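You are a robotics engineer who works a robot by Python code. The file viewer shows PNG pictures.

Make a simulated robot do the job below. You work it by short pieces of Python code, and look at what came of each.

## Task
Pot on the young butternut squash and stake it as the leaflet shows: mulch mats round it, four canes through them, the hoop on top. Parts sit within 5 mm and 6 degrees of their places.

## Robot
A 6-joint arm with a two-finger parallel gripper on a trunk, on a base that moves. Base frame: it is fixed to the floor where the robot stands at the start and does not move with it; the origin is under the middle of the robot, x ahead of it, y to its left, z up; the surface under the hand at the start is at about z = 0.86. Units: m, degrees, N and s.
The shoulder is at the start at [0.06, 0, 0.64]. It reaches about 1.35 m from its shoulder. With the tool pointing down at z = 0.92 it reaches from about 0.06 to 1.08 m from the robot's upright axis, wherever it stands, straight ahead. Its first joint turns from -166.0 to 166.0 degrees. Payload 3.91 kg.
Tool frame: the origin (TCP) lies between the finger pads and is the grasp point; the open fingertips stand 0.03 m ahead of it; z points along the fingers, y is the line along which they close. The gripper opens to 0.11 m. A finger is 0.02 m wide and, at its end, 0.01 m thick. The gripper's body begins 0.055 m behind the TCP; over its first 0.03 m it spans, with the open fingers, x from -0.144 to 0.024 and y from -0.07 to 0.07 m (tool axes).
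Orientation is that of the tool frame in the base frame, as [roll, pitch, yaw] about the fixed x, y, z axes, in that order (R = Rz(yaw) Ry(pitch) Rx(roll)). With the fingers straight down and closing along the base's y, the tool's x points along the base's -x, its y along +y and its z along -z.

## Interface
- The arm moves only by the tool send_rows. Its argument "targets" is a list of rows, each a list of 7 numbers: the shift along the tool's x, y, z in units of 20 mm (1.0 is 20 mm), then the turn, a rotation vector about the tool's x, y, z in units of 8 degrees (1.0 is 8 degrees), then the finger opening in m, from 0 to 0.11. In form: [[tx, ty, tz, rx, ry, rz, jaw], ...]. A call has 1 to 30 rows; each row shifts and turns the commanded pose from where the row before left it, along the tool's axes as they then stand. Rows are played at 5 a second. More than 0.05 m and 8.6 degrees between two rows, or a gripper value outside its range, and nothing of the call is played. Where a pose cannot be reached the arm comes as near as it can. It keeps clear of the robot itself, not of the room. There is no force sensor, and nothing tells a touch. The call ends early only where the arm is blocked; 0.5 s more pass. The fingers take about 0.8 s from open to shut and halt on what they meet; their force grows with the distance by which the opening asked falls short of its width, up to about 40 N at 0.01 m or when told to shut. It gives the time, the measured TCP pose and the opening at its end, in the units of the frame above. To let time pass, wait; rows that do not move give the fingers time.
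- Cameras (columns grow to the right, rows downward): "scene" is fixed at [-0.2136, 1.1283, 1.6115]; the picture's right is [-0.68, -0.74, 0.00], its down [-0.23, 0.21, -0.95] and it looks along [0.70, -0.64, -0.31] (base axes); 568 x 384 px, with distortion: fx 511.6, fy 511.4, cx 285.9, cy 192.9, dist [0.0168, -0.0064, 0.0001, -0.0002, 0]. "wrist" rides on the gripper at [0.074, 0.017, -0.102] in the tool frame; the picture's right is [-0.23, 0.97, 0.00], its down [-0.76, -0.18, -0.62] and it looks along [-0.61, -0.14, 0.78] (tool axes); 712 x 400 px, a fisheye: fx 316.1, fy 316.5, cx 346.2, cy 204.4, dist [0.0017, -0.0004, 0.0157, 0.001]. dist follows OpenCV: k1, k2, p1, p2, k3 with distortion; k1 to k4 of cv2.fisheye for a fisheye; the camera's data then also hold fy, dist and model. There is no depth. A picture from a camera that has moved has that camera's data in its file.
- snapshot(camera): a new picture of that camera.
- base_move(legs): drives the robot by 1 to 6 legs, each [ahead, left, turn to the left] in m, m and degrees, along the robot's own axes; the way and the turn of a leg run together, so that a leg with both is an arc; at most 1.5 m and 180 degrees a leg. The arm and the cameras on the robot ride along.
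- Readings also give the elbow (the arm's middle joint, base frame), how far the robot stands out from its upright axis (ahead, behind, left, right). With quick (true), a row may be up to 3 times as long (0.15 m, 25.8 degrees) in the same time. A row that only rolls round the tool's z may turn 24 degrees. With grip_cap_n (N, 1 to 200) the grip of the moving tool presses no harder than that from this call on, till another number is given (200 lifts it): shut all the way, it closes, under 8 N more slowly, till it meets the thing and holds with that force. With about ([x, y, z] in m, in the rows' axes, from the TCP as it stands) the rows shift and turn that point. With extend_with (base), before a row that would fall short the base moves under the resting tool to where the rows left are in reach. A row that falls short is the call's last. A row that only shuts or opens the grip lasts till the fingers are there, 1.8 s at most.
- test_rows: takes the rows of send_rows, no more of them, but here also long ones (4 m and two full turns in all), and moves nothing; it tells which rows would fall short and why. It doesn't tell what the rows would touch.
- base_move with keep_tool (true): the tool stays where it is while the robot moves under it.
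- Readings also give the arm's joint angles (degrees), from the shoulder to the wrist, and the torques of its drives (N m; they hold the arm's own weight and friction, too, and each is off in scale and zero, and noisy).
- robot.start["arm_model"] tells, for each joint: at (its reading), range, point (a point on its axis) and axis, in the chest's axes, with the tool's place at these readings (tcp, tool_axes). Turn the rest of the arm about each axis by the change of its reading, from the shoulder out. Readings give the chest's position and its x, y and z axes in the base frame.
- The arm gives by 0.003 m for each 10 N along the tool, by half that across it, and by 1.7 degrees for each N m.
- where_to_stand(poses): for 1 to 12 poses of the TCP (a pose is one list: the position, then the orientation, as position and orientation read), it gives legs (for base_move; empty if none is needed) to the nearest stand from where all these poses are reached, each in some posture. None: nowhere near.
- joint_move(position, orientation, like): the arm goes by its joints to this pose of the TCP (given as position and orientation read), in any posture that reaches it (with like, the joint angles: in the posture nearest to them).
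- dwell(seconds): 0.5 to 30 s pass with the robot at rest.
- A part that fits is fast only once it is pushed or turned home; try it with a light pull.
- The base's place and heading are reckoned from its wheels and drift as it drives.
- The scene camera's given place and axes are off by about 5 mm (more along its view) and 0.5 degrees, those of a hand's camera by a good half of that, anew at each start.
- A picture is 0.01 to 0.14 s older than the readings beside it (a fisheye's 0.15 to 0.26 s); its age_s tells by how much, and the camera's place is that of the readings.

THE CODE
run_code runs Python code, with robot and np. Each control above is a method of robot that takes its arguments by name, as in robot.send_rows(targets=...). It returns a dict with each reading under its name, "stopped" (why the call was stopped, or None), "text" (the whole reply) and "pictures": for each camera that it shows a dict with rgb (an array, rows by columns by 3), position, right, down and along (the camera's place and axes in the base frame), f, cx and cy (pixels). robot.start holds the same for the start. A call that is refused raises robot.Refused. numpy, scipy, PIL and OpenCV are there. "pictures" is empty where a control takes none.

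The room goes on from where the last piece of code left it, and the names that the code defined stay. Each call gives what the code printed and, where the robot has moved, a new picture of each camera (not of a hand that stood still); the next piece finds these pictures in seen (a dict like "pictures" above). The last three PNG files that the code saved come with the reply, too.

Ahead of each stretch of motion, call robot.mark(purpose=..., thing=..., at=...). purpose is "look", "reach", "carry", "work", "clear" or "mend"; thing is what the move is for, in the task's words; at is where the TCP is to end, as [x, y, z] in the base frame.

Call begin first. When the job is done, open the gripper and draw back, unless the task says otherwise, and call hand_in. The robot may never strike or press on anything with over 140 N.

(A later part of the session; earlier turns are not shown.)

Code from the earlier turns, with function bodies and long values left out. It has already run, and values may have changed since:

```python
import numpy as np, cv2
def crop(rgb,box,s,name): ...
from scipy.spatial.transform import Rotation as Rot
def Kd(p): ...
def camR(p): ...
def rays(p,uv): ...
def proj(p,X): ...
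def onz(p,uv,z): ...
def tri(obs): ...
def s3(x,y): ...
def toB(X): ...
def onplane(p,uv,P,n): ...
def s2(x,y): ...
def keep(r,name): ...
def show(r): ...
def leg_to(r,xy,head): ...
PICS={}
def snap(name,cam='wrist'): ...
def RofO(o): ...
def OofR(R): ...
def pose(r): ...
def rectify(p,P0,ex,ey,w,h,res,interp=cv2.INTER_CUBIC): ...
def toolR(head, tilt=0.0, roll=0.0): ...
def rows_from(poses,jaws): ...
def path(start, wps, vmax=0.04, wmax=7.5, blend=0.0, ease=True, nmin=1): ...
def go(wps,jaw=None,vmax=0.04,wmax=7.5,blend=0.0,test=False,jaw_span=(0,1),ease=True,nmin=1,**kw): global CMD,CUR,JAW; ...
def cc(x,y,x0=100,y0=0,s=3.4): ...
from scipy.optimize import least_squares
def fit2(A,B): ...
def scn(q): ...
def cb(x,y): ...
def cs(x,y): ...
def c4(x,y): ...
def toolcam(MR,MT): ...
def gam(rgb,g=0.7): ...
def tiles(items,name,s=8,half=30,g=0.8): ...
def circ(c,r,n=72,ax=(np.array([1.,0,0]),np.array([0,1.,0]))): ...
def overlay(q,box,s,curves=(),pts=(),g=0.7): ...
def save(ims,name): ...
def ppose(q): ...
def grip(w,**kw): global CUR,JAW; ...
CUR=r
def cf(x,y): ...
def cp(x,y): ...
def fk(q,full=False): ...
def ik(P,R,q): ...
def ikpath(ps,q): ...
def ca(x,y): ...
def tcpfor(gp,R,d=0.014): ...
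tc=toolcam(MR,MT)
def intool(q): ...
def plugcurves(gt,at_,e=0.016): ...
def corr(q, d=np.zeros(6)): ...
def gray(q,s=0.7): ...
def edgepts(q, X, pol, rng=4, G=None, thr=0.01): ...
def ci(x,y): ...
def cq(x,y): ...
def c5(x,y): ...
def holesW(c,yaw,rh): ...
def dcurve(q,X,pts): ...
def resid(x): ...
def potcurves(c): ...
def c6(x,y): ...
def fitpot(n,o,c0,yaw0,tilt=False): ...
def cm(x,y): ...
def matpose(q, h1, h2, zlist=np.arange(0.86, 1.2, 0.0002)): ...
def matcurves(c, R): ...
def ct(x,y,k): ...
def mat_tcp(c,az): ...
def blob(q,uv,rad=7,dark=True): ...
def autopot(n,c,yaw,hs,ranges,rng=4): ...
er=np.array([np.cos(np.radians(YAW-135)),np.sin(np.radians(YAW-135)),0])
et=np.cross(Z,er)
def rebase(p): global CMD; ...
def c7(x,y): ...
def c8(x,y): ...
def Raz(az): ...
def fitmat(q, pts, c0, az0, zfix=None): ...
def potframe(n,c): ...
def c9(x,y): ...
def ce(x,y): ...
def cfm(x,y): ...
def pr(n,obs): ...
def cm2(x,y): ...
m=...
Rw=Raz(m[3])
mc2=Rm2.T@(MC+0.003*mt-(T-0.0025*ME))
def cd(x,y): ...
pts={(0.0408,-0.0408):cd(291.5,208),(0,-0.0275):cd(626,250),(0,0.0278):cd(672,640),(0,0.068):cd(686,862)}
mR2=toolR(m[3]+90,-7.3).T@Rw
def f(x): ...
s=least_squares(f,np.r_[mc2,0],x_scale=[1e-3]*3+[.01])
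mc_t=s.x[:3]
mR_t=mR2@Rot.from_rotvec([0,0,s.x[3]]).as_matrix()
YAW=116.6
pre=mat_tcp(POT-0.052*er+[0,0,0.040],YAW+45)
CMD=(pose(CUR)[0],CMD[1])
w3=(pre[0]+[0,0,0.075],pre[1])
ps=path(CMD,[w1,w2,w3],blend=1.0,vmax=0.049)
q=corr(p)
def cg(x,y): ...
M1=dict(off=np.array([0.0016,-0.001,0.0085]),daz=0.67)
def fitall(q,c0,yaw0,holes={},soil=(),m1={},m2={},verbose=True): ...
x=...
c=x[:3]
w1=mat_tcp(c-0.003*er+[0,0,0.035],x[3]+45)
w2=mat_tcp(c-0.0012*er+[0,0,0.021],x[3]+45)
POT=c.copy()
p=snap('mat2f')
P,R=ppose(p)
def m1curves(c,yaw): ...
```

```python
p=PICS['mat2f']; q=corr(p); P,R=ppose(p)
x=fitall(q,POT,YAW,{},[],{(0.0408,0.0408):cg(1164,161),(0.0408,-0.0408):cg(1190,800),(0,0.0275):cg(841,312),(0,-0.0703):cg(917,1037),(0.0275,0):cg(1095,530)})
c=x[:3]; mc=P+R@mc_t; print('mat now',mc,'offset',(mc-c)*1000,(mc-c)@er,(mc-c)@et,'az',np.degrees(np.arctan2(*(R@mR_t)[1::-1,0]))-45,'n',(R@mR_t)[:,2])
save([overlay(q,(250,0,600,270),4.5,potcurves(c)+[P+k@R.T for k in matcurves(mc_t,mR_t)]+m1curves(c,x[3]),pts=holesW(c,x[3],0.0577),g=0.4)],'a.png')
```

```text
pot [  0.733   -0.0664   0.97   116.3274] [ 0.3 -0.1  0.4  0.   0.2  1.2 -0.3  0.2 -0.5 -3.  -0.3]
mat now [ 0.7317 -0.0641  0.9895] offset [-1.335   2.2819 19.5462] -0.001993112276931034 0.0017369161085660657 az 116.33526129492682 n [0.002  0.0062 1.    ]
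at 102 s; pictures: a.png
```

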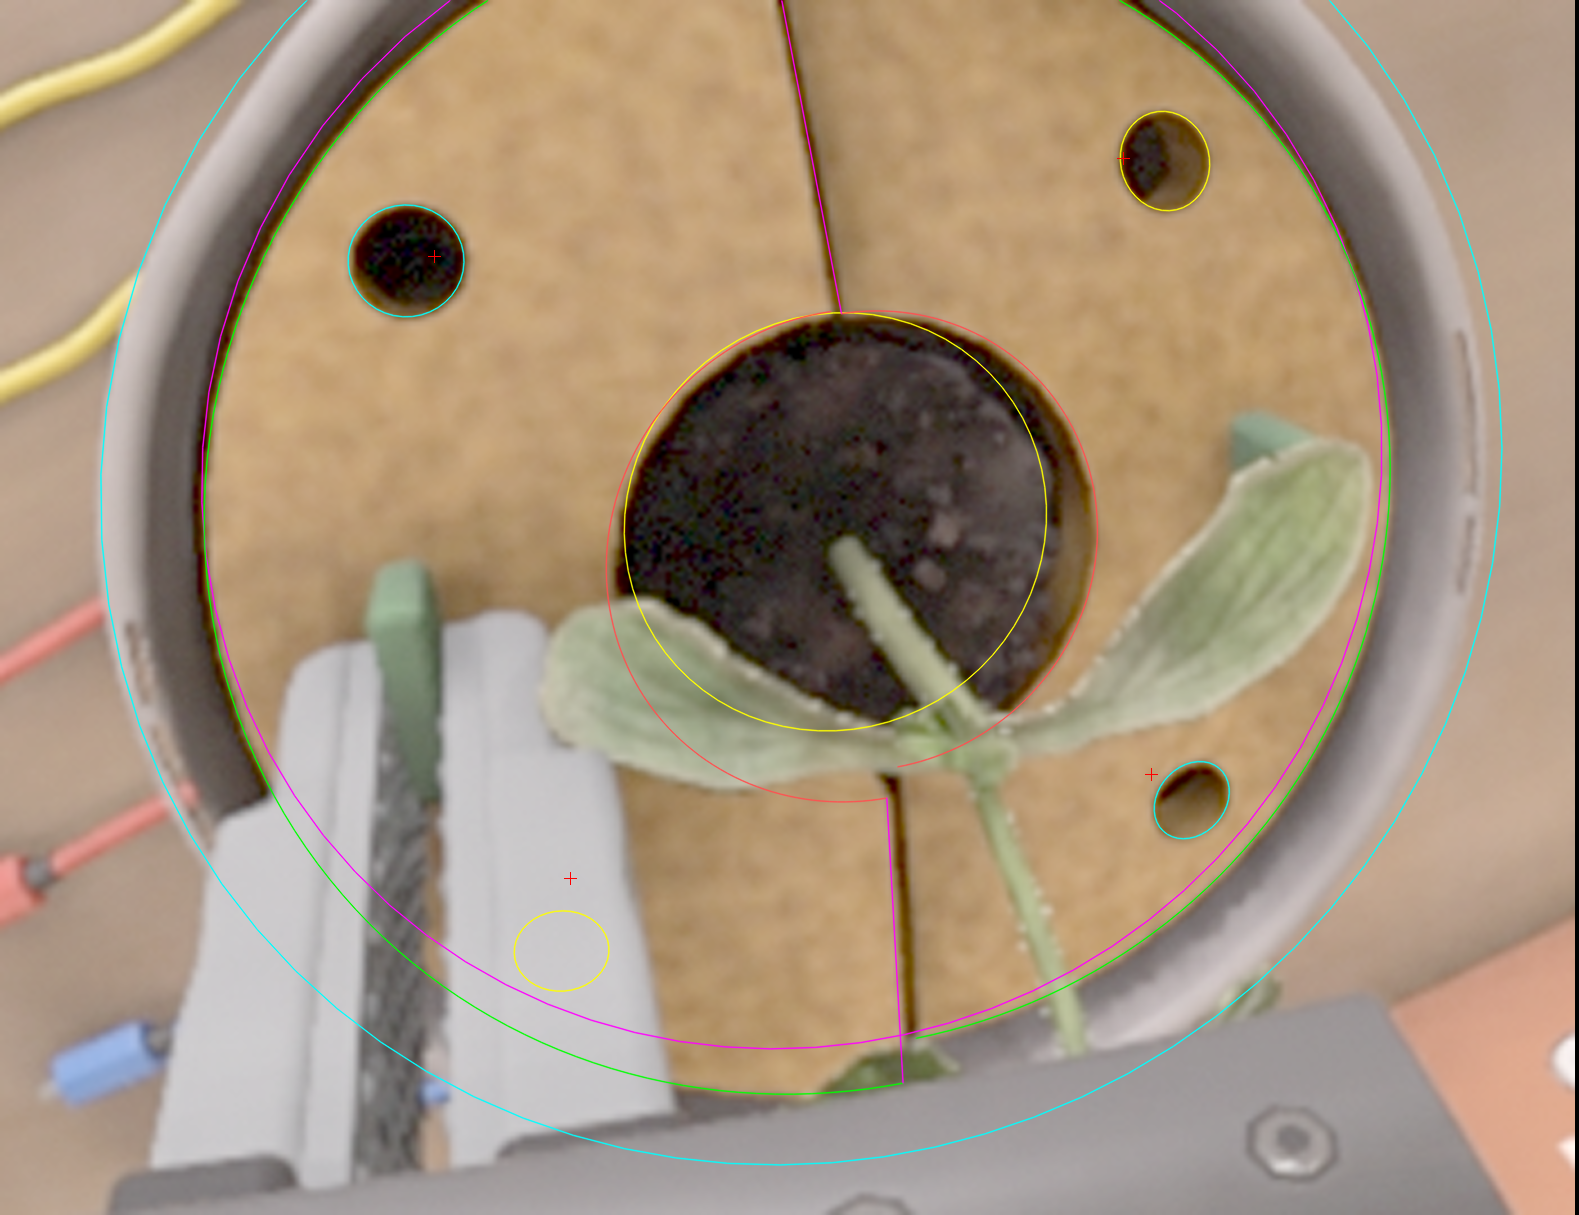

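```python
rebase(p); POT=c.copy()
T=mat_tcp(c+[0.0,0.0,0.0092],116.4+45)
r=go([T],vmax=0.008)
p=snap('mat2g'); q=corr(p); P,R=ppose(p)
save([overlay(q,(250,0,600,270),4.5,potcurves(c)+[P+k@R.T for k in matcurves(mc_t,mR_t)]+m1curves(c,x[3]),pts=holesW(c,x[3],0.0577),g=0.4)],'a.png')
```

```text
None pos [0.6827, -0.0592, 1.0174] ori [179.3, -6.9, 71.4] w 0.0056 base [1.37, 0.4447, -93.2]
 j [53.0, 24.5, 0.0, 63.6, -3.7, 97.6, -37.8] tq [-4.68, -34.82, 1.48, -10.71, 0.02, 0.31, -0.38]
 n 3 err mm [-1.503   1.291   4.5889] deg [-0.5996 -0.532  -0.3207]
at 103 s; pictures: scene, wrist, a.png
```

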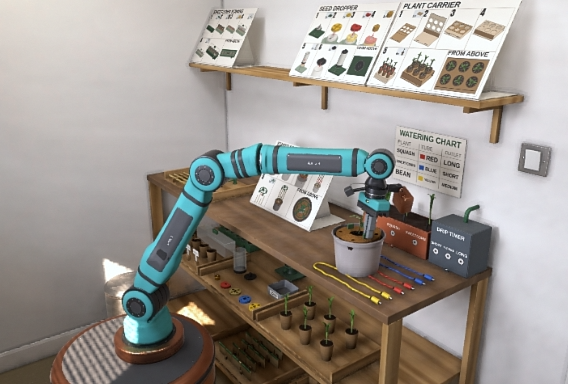

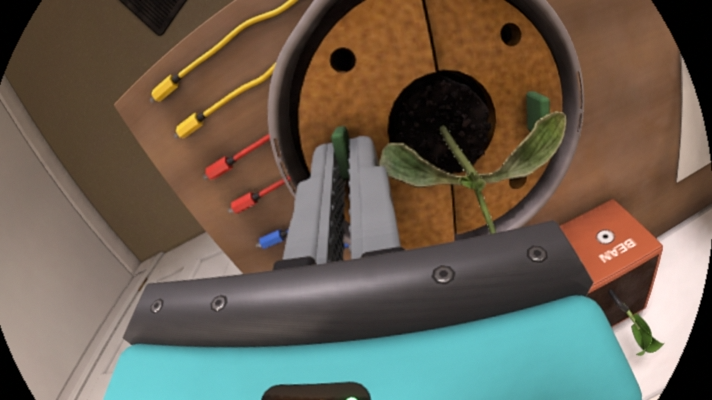

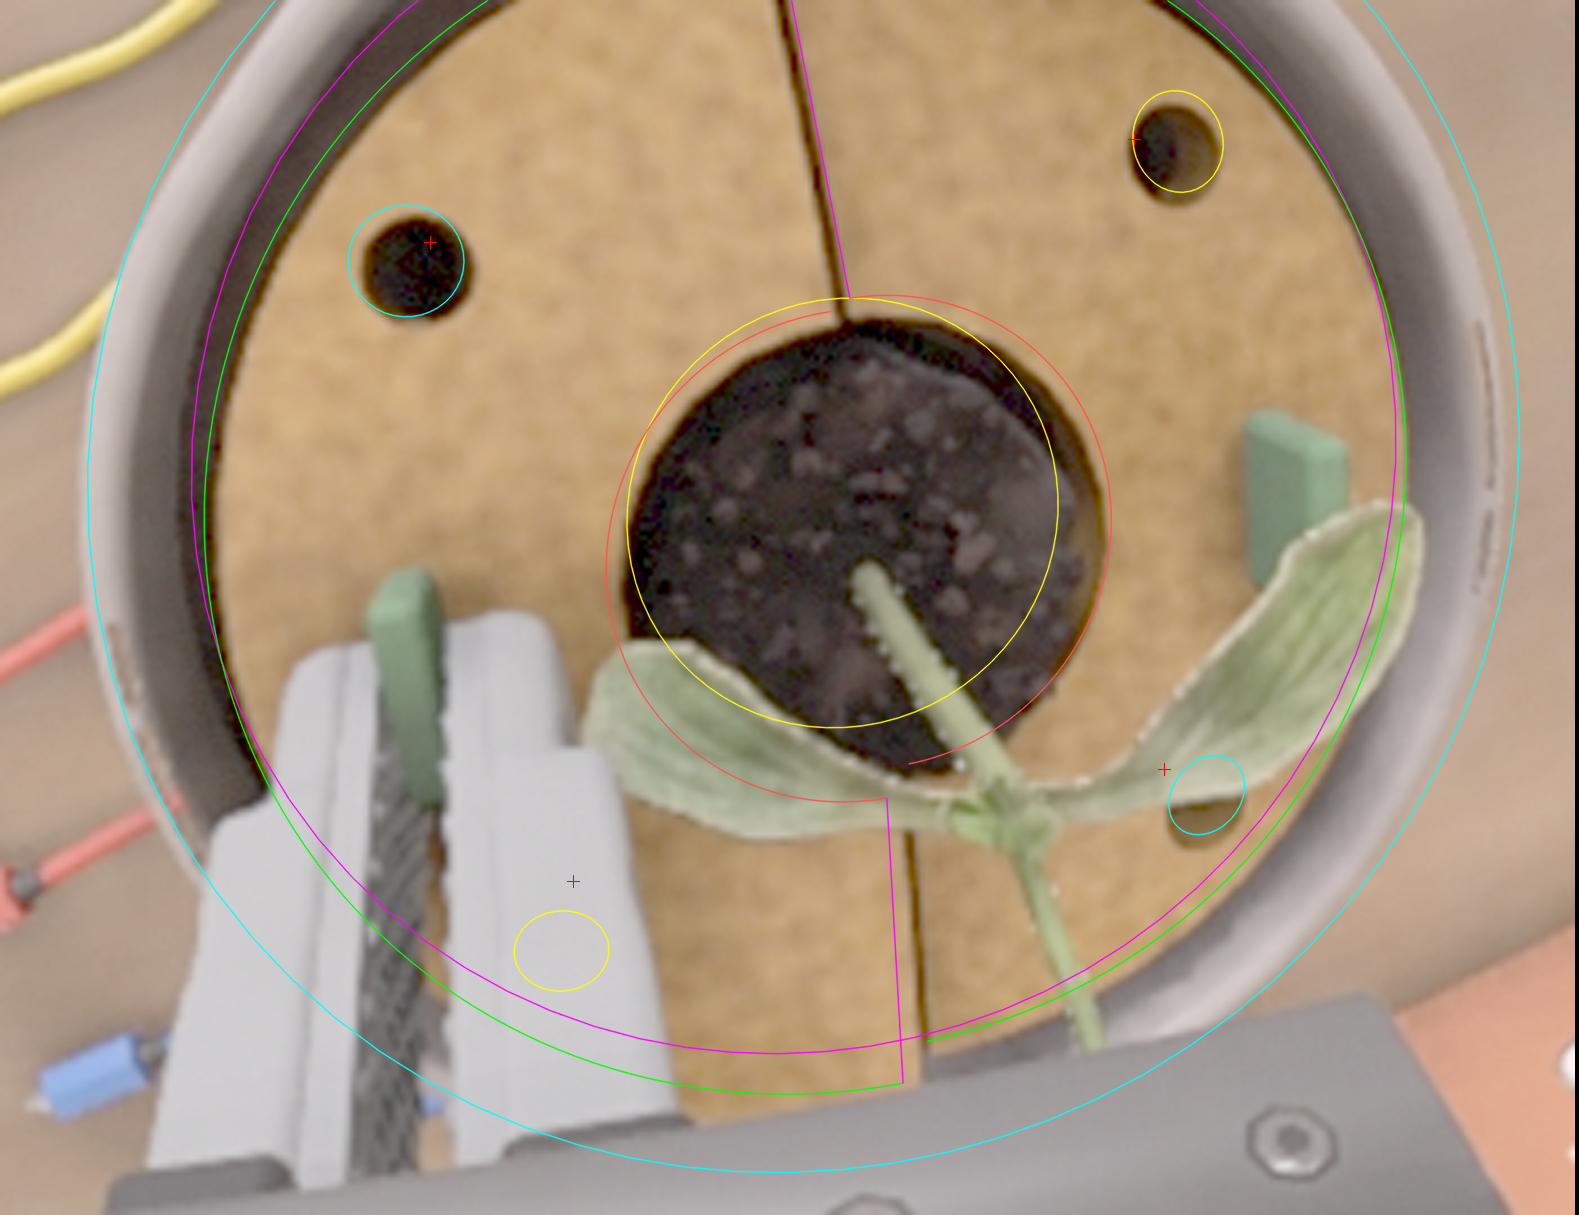

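```python
T0=CMD[0]; Rm=CMD[1]
robot.mark(purpose="mend",thing="mulch mat",at=(T0-0.003*er).tolist())
r=go([(T0+[0,0,0.009]-0.0005*er,Rm),(T0+[0,0,0.008]-0.0035*er,Rm),(T0+[0,0,0.001]-0.0035*er,Rm)],vmax=0.005)
p=snap('mat2h'); q=corr(p); P,R=ppose(p)
save([overlay(q,(250,0,600,270),4.5,potcurves(c)+[P+k@R.T for k in matcurves(mc_t,mR_t)]+m1curves(c,x[3]),pts=holesW(c,x[3],0.0577),g=0.4)],'a.png')
```

```text
None pos [0.6797, -0.0607, 1.0148] ori [-180.0, -8.1, 71.5] w 0.0051 base [1.37, 0.4446, -93.1]
 j [52.7, 24.9, 0.0, 63.4, -4.9, 98.0, -37.7] tq [-3.1, -44.1, 2.36, -15.87, -0.28, 0.13, -0.18]
 n 6 err mm [-1.1858 -1.3254  0.9889] deg [ 0.759  -0.253  -0.1342]
at 105 s; pictures: scene, wrist, a.png
```

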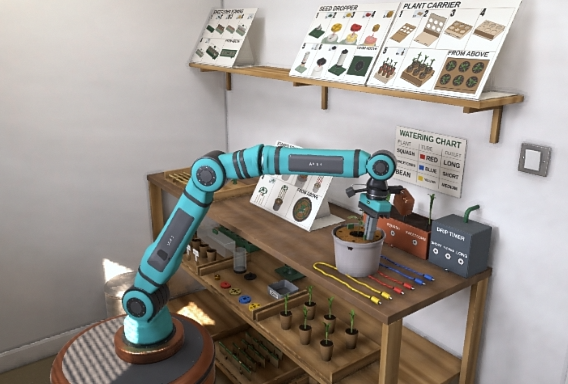

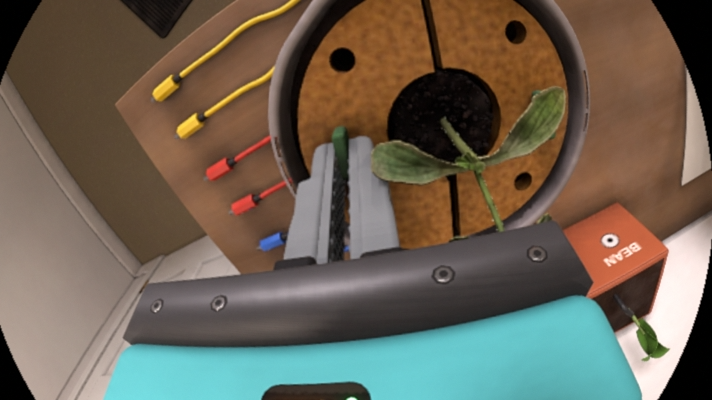

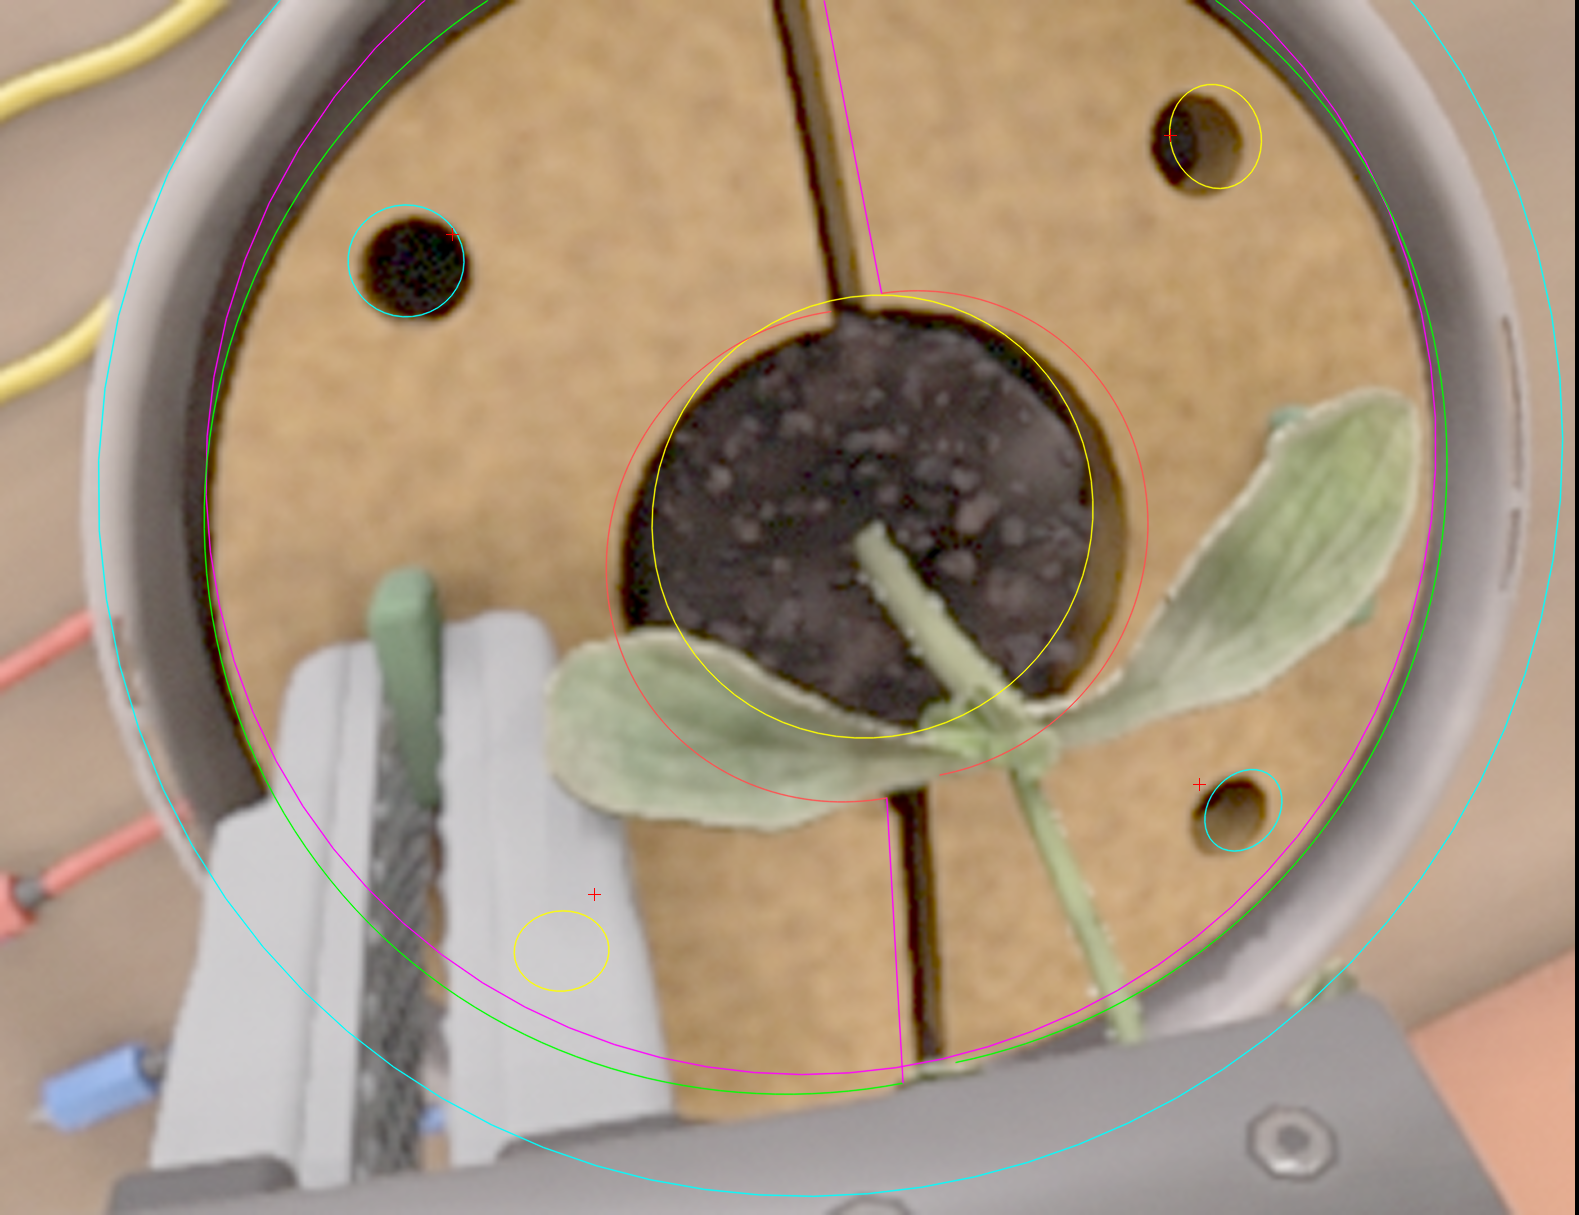

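```python
p=PICS['mat2h']; q=corr(p); P,R=ppose(p)
x=fitall(q,POT,YAW,{},[],{(0.0408,0.0408):cg(1198,144),(0.0408,-0.0408):cg(1229,816),(0,0.0272):cg(862,308),(0,-0.0703):cg(944,1052),(0.027,0):cg(1130,530)})
c=x[:3]
def fitmat6(q,pts,c0,az0):
    def f(x):
        R=Raz(x[3])@Rot.from_rotvec([x[4],x[5],0],degrees=True).as_matrix(); res=[(proj(q,[x[:3]+R@[a,b,0]])[0]-uv) for (a,b),uv in pts.items()]
        return np.r_[np.ravel(res),x[4]/2,x[5]/2]
    s=least_squares(f,np.r_[c0,az0,0,0],x_scale=[1e-3]*3+[1]*3); print('mat',s.x,np.round(s.fun,1)); return s.x
m=fitmat6(q,{(0.0408,-0.0408):cg(415,270),(0,-0.0272):cg(835,325),(0,0.0272):cg(893,805),(0,0.064):cg(918,1065)},c+[0,0,0.009],161.4)
print('offset',(m[:3]-c)*1000,(m[:3]-c)@er,(m[:3]-c)@et,'tcp',(P-c)*1000)
for n,cc_,uvs in(('mat2f',POT,[cg(845,550),cg(985,765)]),('mat2h',c,[cg(868,540),cg(1025,745)])):
    qq=corr(PICS[n]); 
    for uv,z in zip(uvs,(0.009,0.0564)): w=onz(qq,[uv],cc_[2]+z)[0]-cc_; print(n,z,w@er,w@et)
ss=np.mean([robot.snapshot(camera='scene')['pictures']['scene']['rgb'].astype(float) for _ in range(3)],0)
crop(gam(ss,0.6),(325,190,400,260),14,'b.png')
```

```text
pot [  0.7313  -0.0668   0.9687 116.479 ] [ 0.1  0.1  0.1 -0.5  0.9  0.5 -0.1  2.7 -1.5 -2.9 -0.1]
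mat [  0.7284  -0.0671   0.9812 161.5276   1.7473   0.1482] [-0.4  0.   0.2  0.3  0.8 -0.3 -0.6 -0.1  0.9  0.1]
offset [-2.9188 -0.2636 12.5174] -0.0026822392710632833 -0.0011807996373686058 tcp [-52.1909   6.4262  45.6151]
mat2f 0.009 -0.0017455418496198313 0.0004895767692831468
mat2f 0.0564 -0.0008995097593326312 -0.004521342358003568
mat2h 0.009 -0.0018834644800967075 0.0018389282215745214
mat2h 0.0564 -0.000983959467321114 -0.002277910252128417
at 105 s; pictures: b.png
```

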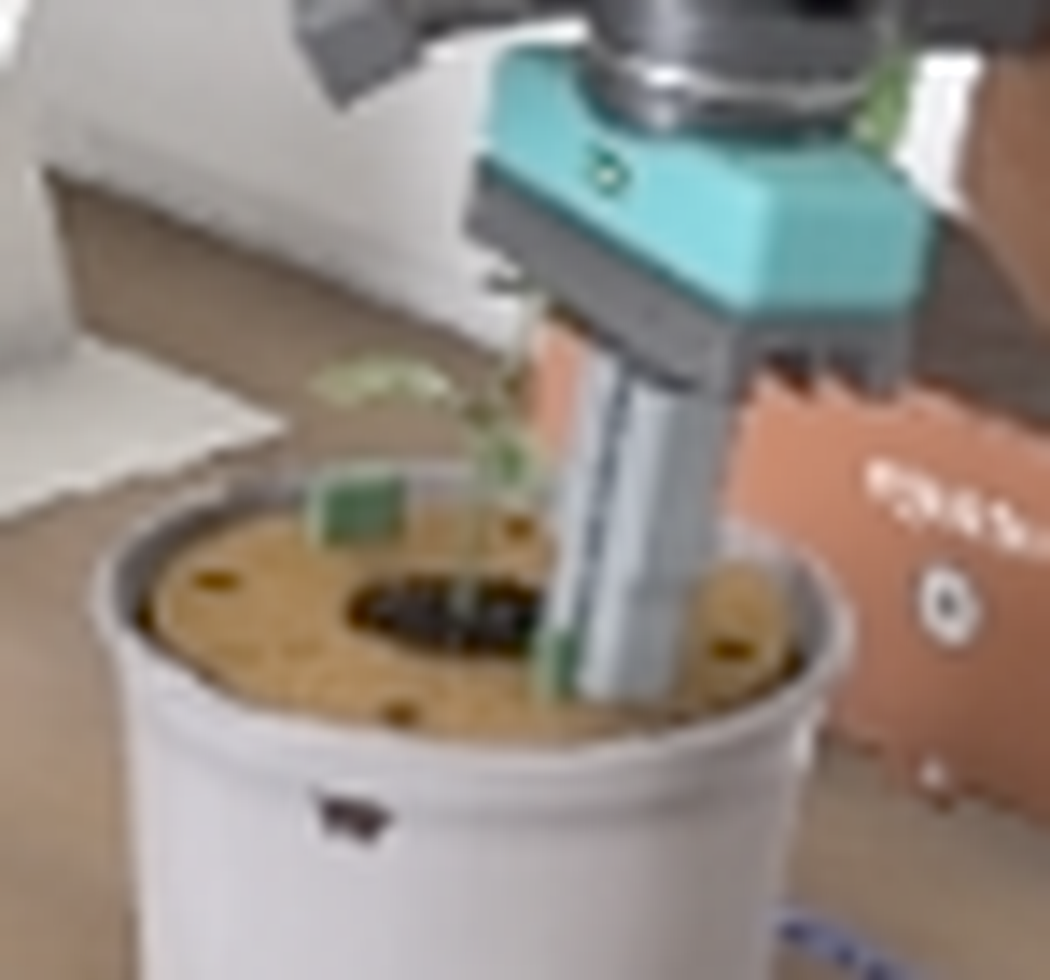

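```python
T0=CMD[0]
robot.mark(purpose="carry",thing="mulch mat",at=(T0+[0,0,-0.004]).tolist())
r=go([(T0+[0,0,-0.003]+0.0008*et,Rm),(T0+[0,0,-0.0035]+0.0012*et+0.002*er,Rm)],vmax=0.003)
p=snap('mat2i'); q=corr(p); P,R=ppose(p)
save([overlay(q,(250,0,600,270),4.5,[],g=0.4)],'a.png')
```

```text
None pos [0.6804, -0.059, 1.0119] ori [-179.8, -8.2, 71.4] w 0.005 base [1.37, 0.4447, -93.1]
 j [52.7, 24.7, 0.0, 64.0, -5.0, 97.4, -37.7] tq [-2.55, -42.34, 2.17, -13.96, -0.07, 0.63, -0.24]
 n 4 err mm [-2.7641 -0.1248  1.5889] deg [ 0.9164 -0.0974 -0.2072]
at 106 s; pictures: scene, wrist, a.png
```

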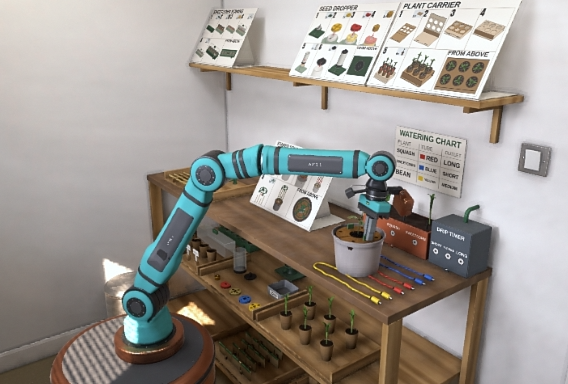

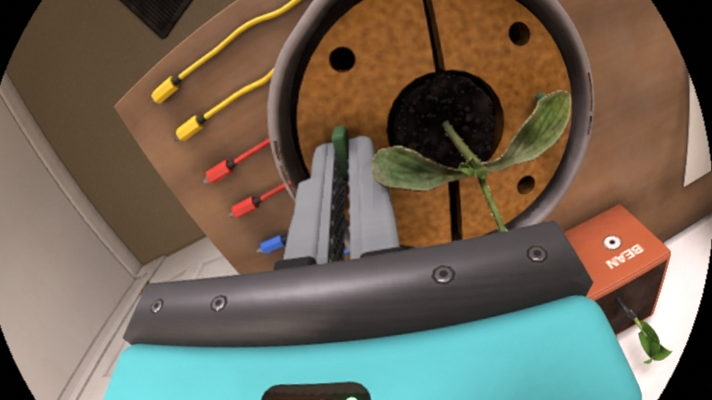

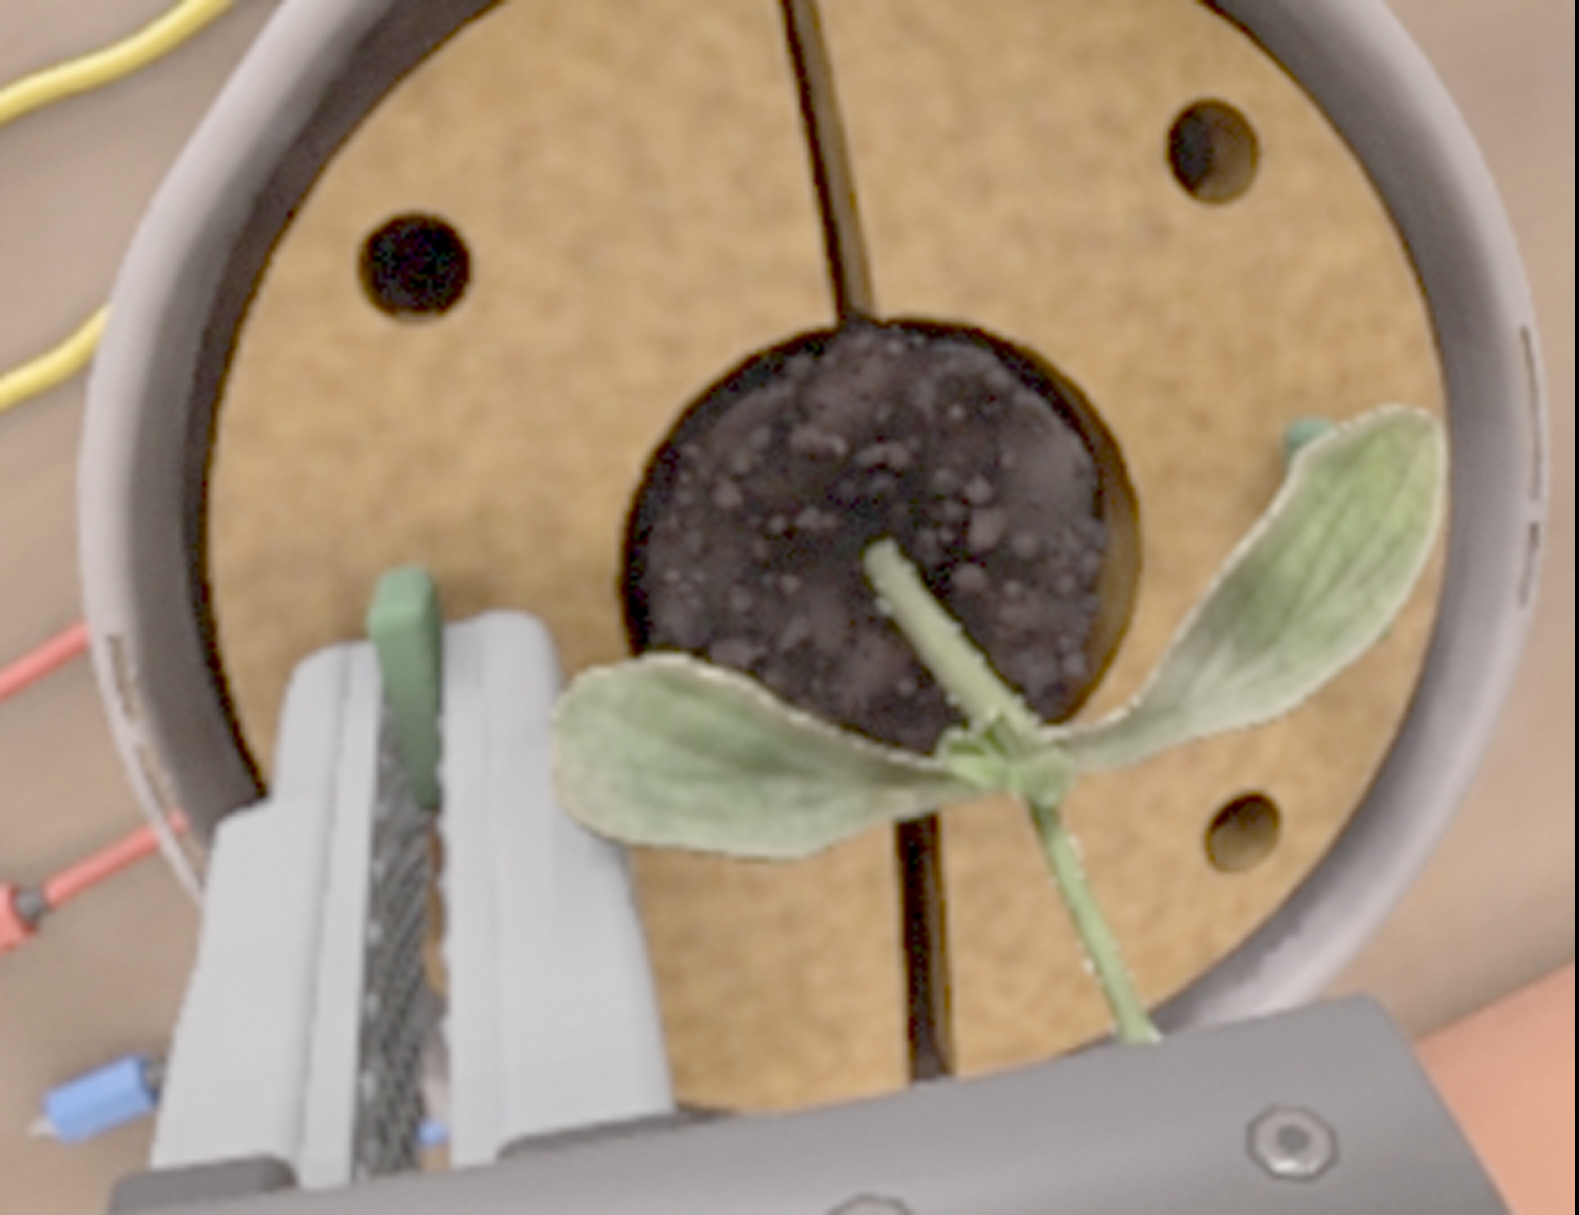

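```python
T0=CMD[0]
r=go([(T0+[0,0,0.0008]+0.0018*er,Rm)],vmax=0.003)
p=snap('mat2j'); q=corr(p); P,R=ppose(p)
save([overlay(q,(250,0,600,270),4.5,[],g=0.4)],'a.png')
```

```text
None pos [0.683, -0.0585, 1.0108] ori [-179.8, -7.6, 71.5] w 0.005 base [1.37, 0.4447, -93.2]
 j [52.7, 24.3, 0.0, 64.6, -4.8, 96.8, -37.7] tq [-4.38, -39.72, 2.33, -14.29, 0.12, 0.96, -0.37]
 n 3 err mm [-1.87    0.9494 -0.3111] deg [ 0.3473  0.0933 -0.1082]
at 106 s; pictures: scene, wrist, a.png
```

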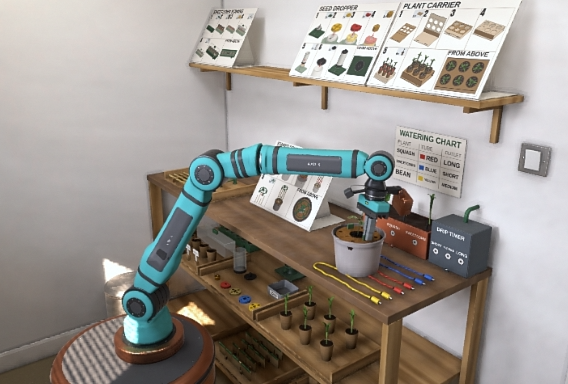

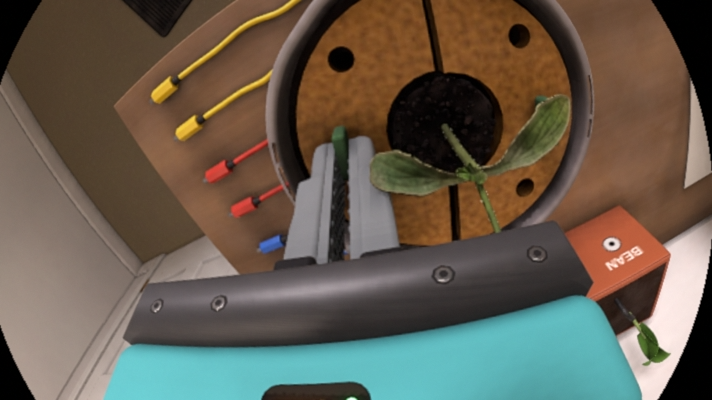

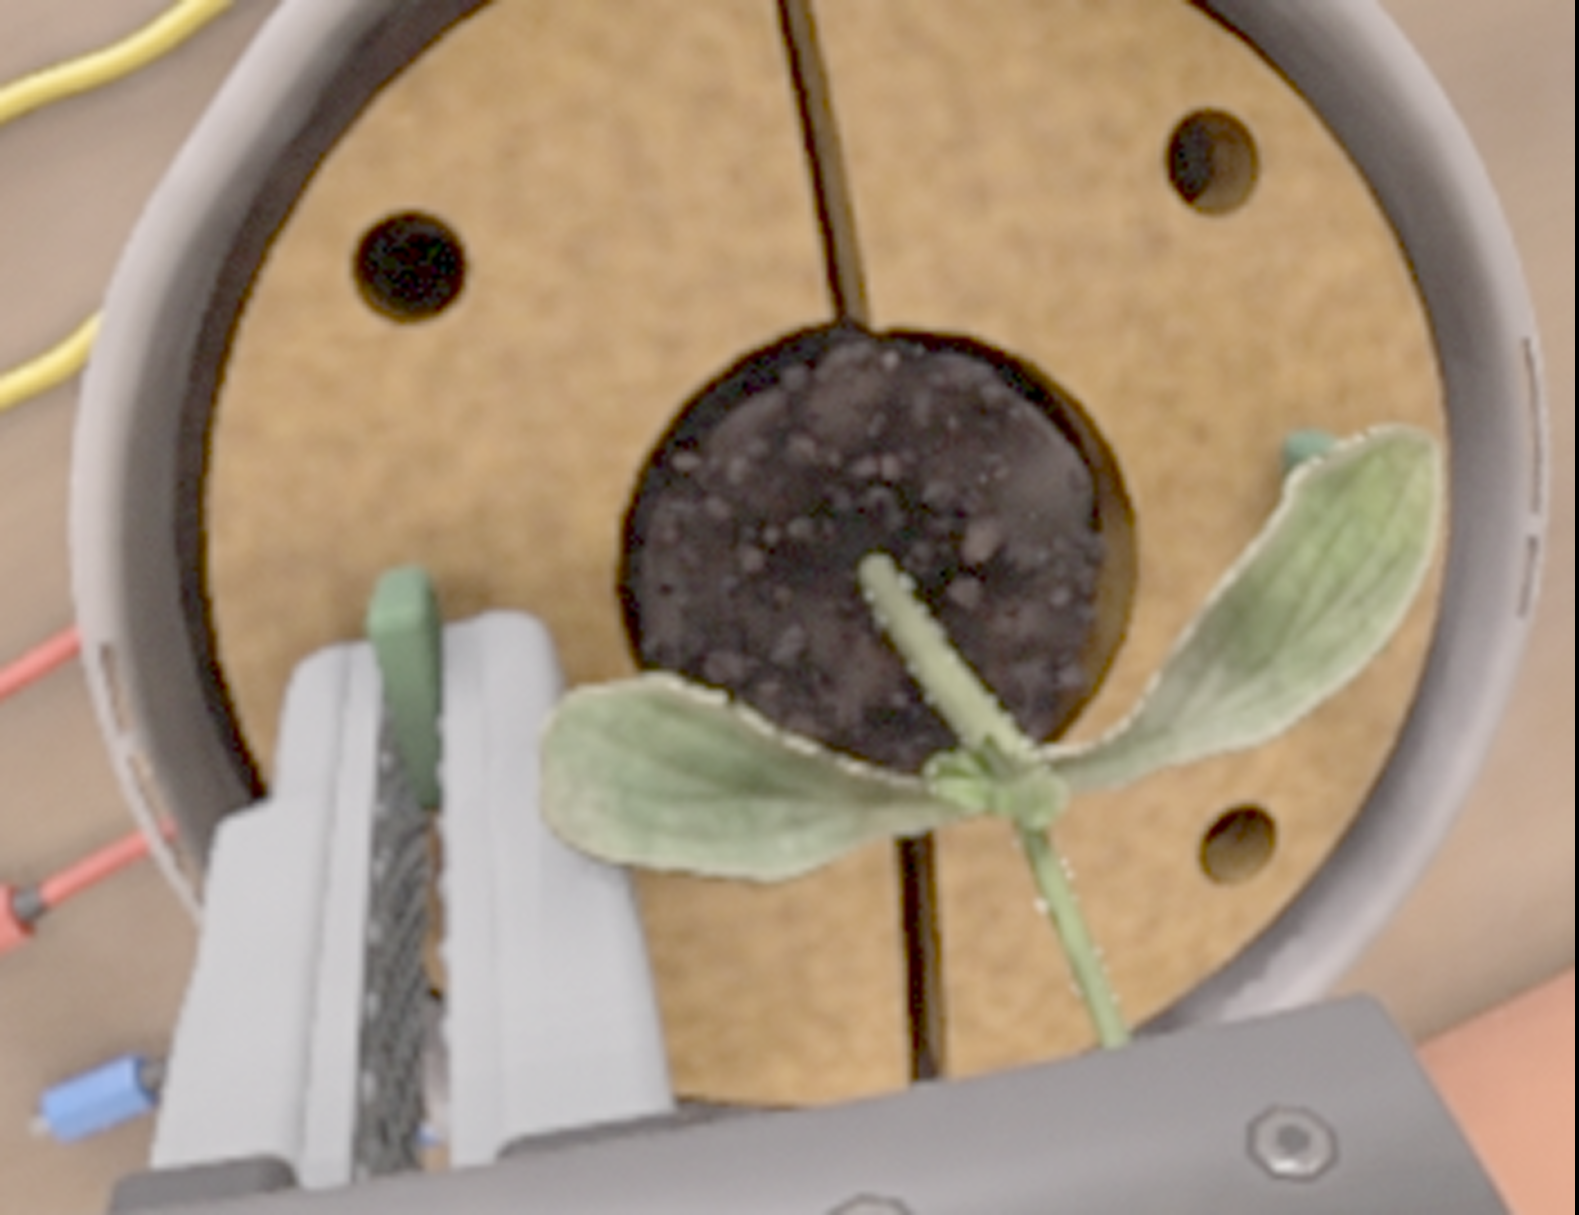

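```python
T0=CMD[0]
look=(np.array([0.785,-0.03,1.125]),toolR(-50,0))
robot.mark(purpose="clear",thing="mulch mat",at=look[0].tolist())
r=grip(0.013)
w1=(T0+[0,0,0.022]-0.002*er-0.002*et,Rm); w2=(T0-0.03*er+[0,0,0.06],toolR(-105,-3)); w3=(np.array([0.675,-0.035,1.12]),toolR(-92,3))
ps=path(CMD,[w1,w2,w3,look],blend=0.5,vmax=0.03); print(np.round(ikpath(ps,CUR['joint angles'])[:,5].max(),1))
r=go([w1,w2,w3,look],blend=0.5,vmax=0.03,jaw=0.017,jaw_span=(0.5,0.6))
p=snap('pot3'); q=corr(p); print(ppose(p)[0],OofR(ppose(p)[1]))
save([overlay(q,(150,0,410,220),6,potcurves(POT),pts=holesW(POT+[0,0,0.0085],YAW,0.0577),g=0.5)],'a.png')
```

```text
None pos [0.683, -0.0578, 1.0105] ori [-179.7, -7.6, 71.5] w 0.0128 base [1.37, 0.4447, -93.1]
 j [52.6, 24.2, 0.0, 64.8, -4.9, 96.6, -37.6] tq [-5.13, -41.54, 2.91, -14.88, 0.38, 0.27, -0.19]
100.5
None pos [0.7828, -0.0317, 1.1238] ori [179.9, -0.4, 130.0] w 0.0169 base [1.37, 0.4447, -93.1]
 j [51.2, 13.1, 0.0, 68.6, -0.4, 98.1, -94.5] tq [-3.37, -36.45, 1.64, -18.42, 0.0, 0.3, -0.14]
 n 12 err mm [-2.2 -1.7 -1.2] deg [ 0.3707  0.1805 -0.0003]
[ 0.7824 -0.0327  1.1251] [179.973   -0.4217 130.1421]
at 110 s; pictures: scene, wrist, a.png
```

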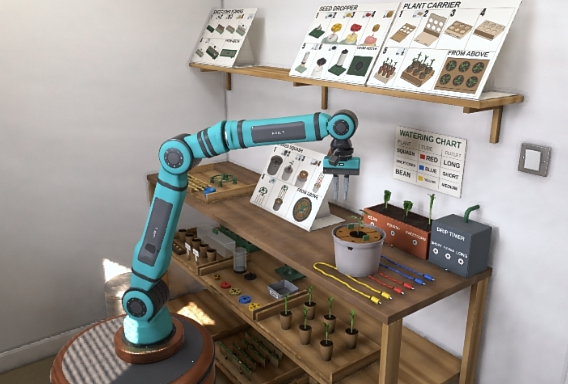

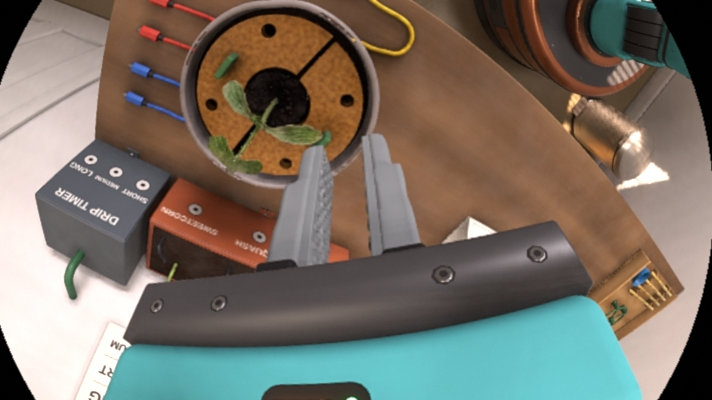

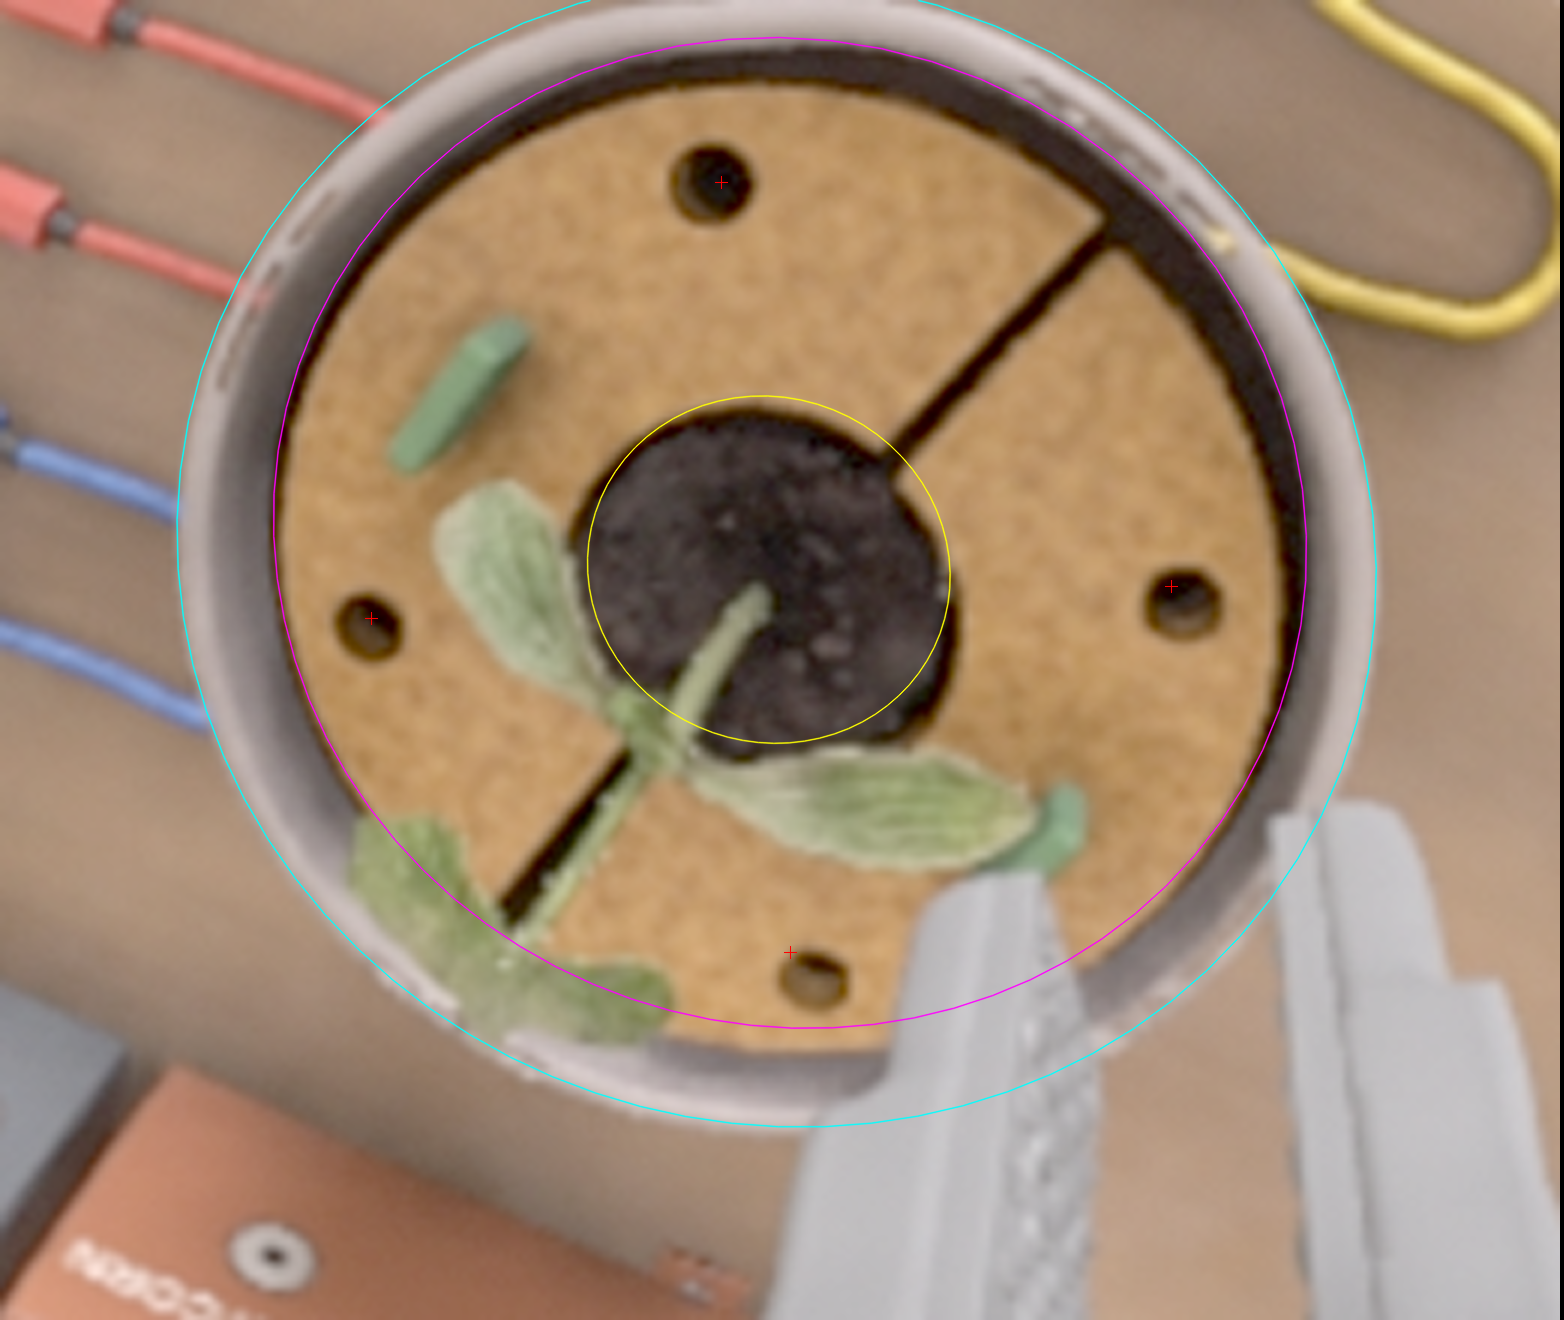

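```python
p=PICS['pot3']; q=corr(p)
def ch(x,y): return cc(x,y,150,0,6)
MH={0:ch(712,185),1:ch(1184,604),2:ch(814,979),3:ch(370,627)}
x=fitall(q,POT,YAW,{},[ch(780,45),ch(1000,92),ch(1150,215),ch(1303,540),ch(560,82),ch(400,200)],{(0.0408,0.0408):MH[1],(0.0408,-0.0408):MH[2],(0,0.0703):ch(1122,243),(0,0.0272):ch(897,480)})
c=x[:3]
m2=fitmat(q,{(0.0408,-0.0408):MH[0],(0.0408,0.0408):MH[3],(0,-0.0703):ch(1105,218),(0,-0.0272):ch(882,458)},c+[0,0,0.0085],161.4,c[2]+0.0085)
print('mat2 offset',(m2[:3]-c)*1000,m2[3]-45-x[3])
H=holesW(c,x[3],0.0577)
MHO={}
for i in range(4): MHO[i]=onz(q,[MH[i]],c[2]+0.0085)[0]-H[i]; print(i,MHO[i]*1000)
save([overlay(q,(150,0,410,220),6,potcurves(c)+[circ(h,0.004) for h in H],g=0.35)],'a.png')
POT=c.copy(); YAW=x[3]; M2=dict(off=m2[:3]-c,daz=m2[3]-45-x[3])
# canes
qa=corr(PICS['mat2a']); qb=corr(PICS['mat2b']); qd=corr(PICS['mat2d']); qt=corr(PICS['tray0']); qp=corr(PICS['plant2'])
print('far tip 4',tri([(qa,cm2(1281,937)),(qt,cc(1545,435)),(qd,(483,194))]))
print('band 4',tri([(qa,cm2(1340,393)),(qt,cc(1363,404)),(qd,(496,72)),(qb,(540,94))]))
print('near tips',[tri([(qt,cc(*a)),(qp,cc(*b,200,0,4))]) for a,b in(((682,112),(320,116)),((682,192),(597,109)),((682,271),(853,119)),((684,347),(1072,141)))])
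```

```text
pot [  0.7342  -0.0669   0.9732 116.7971] [-0.1  0.2 -2.5 -1.7  1.1  0.3  0.1  0.2 -1.3 -0.2 -0.6  0.2 -0.9 -0.5  0.2]
mat [  0.7334  -0.0658   0.9815 162.7116] [ 0.  -0.3 -0.2  0.5  0.3  0.3 -0.2 -0.4 -0.2]
mat2 offset [-0.8015  1.0852  8.3306] 0.9145907211895121
0 [-1.4893  0.4469  8.5   ]
1 [ 1.1109 -0.2812  8.5   ]
2 [ 3.3462 -0.3912  8.5   ]
3 [-0.3146  0.8771  8.5   ]
far tip 4 (array([ 1.9987, -0.1502,  0.8924]), [0.0018, 0.0012, 0.003])
band 4 (array([ 1.9141, -0.1449,  0.8908]), [0.002, 0.0003, 0.0028, 0.0022])
near tips [(array([ 1.6833, -0.0518,  0.8918]), [0.0002, 0.0002]), (array([ 1.6818, -0.077 ,  0.8922]), [0.0002, 0.0002]), (array([ 1.6798, -0.1027,  0.892 ]), [0.0, 0.0]), (array([ 1.6783, -0.1284,  0.8919]), [0.0002, 0.0002])]
at 110 s; pictures: a.png
```

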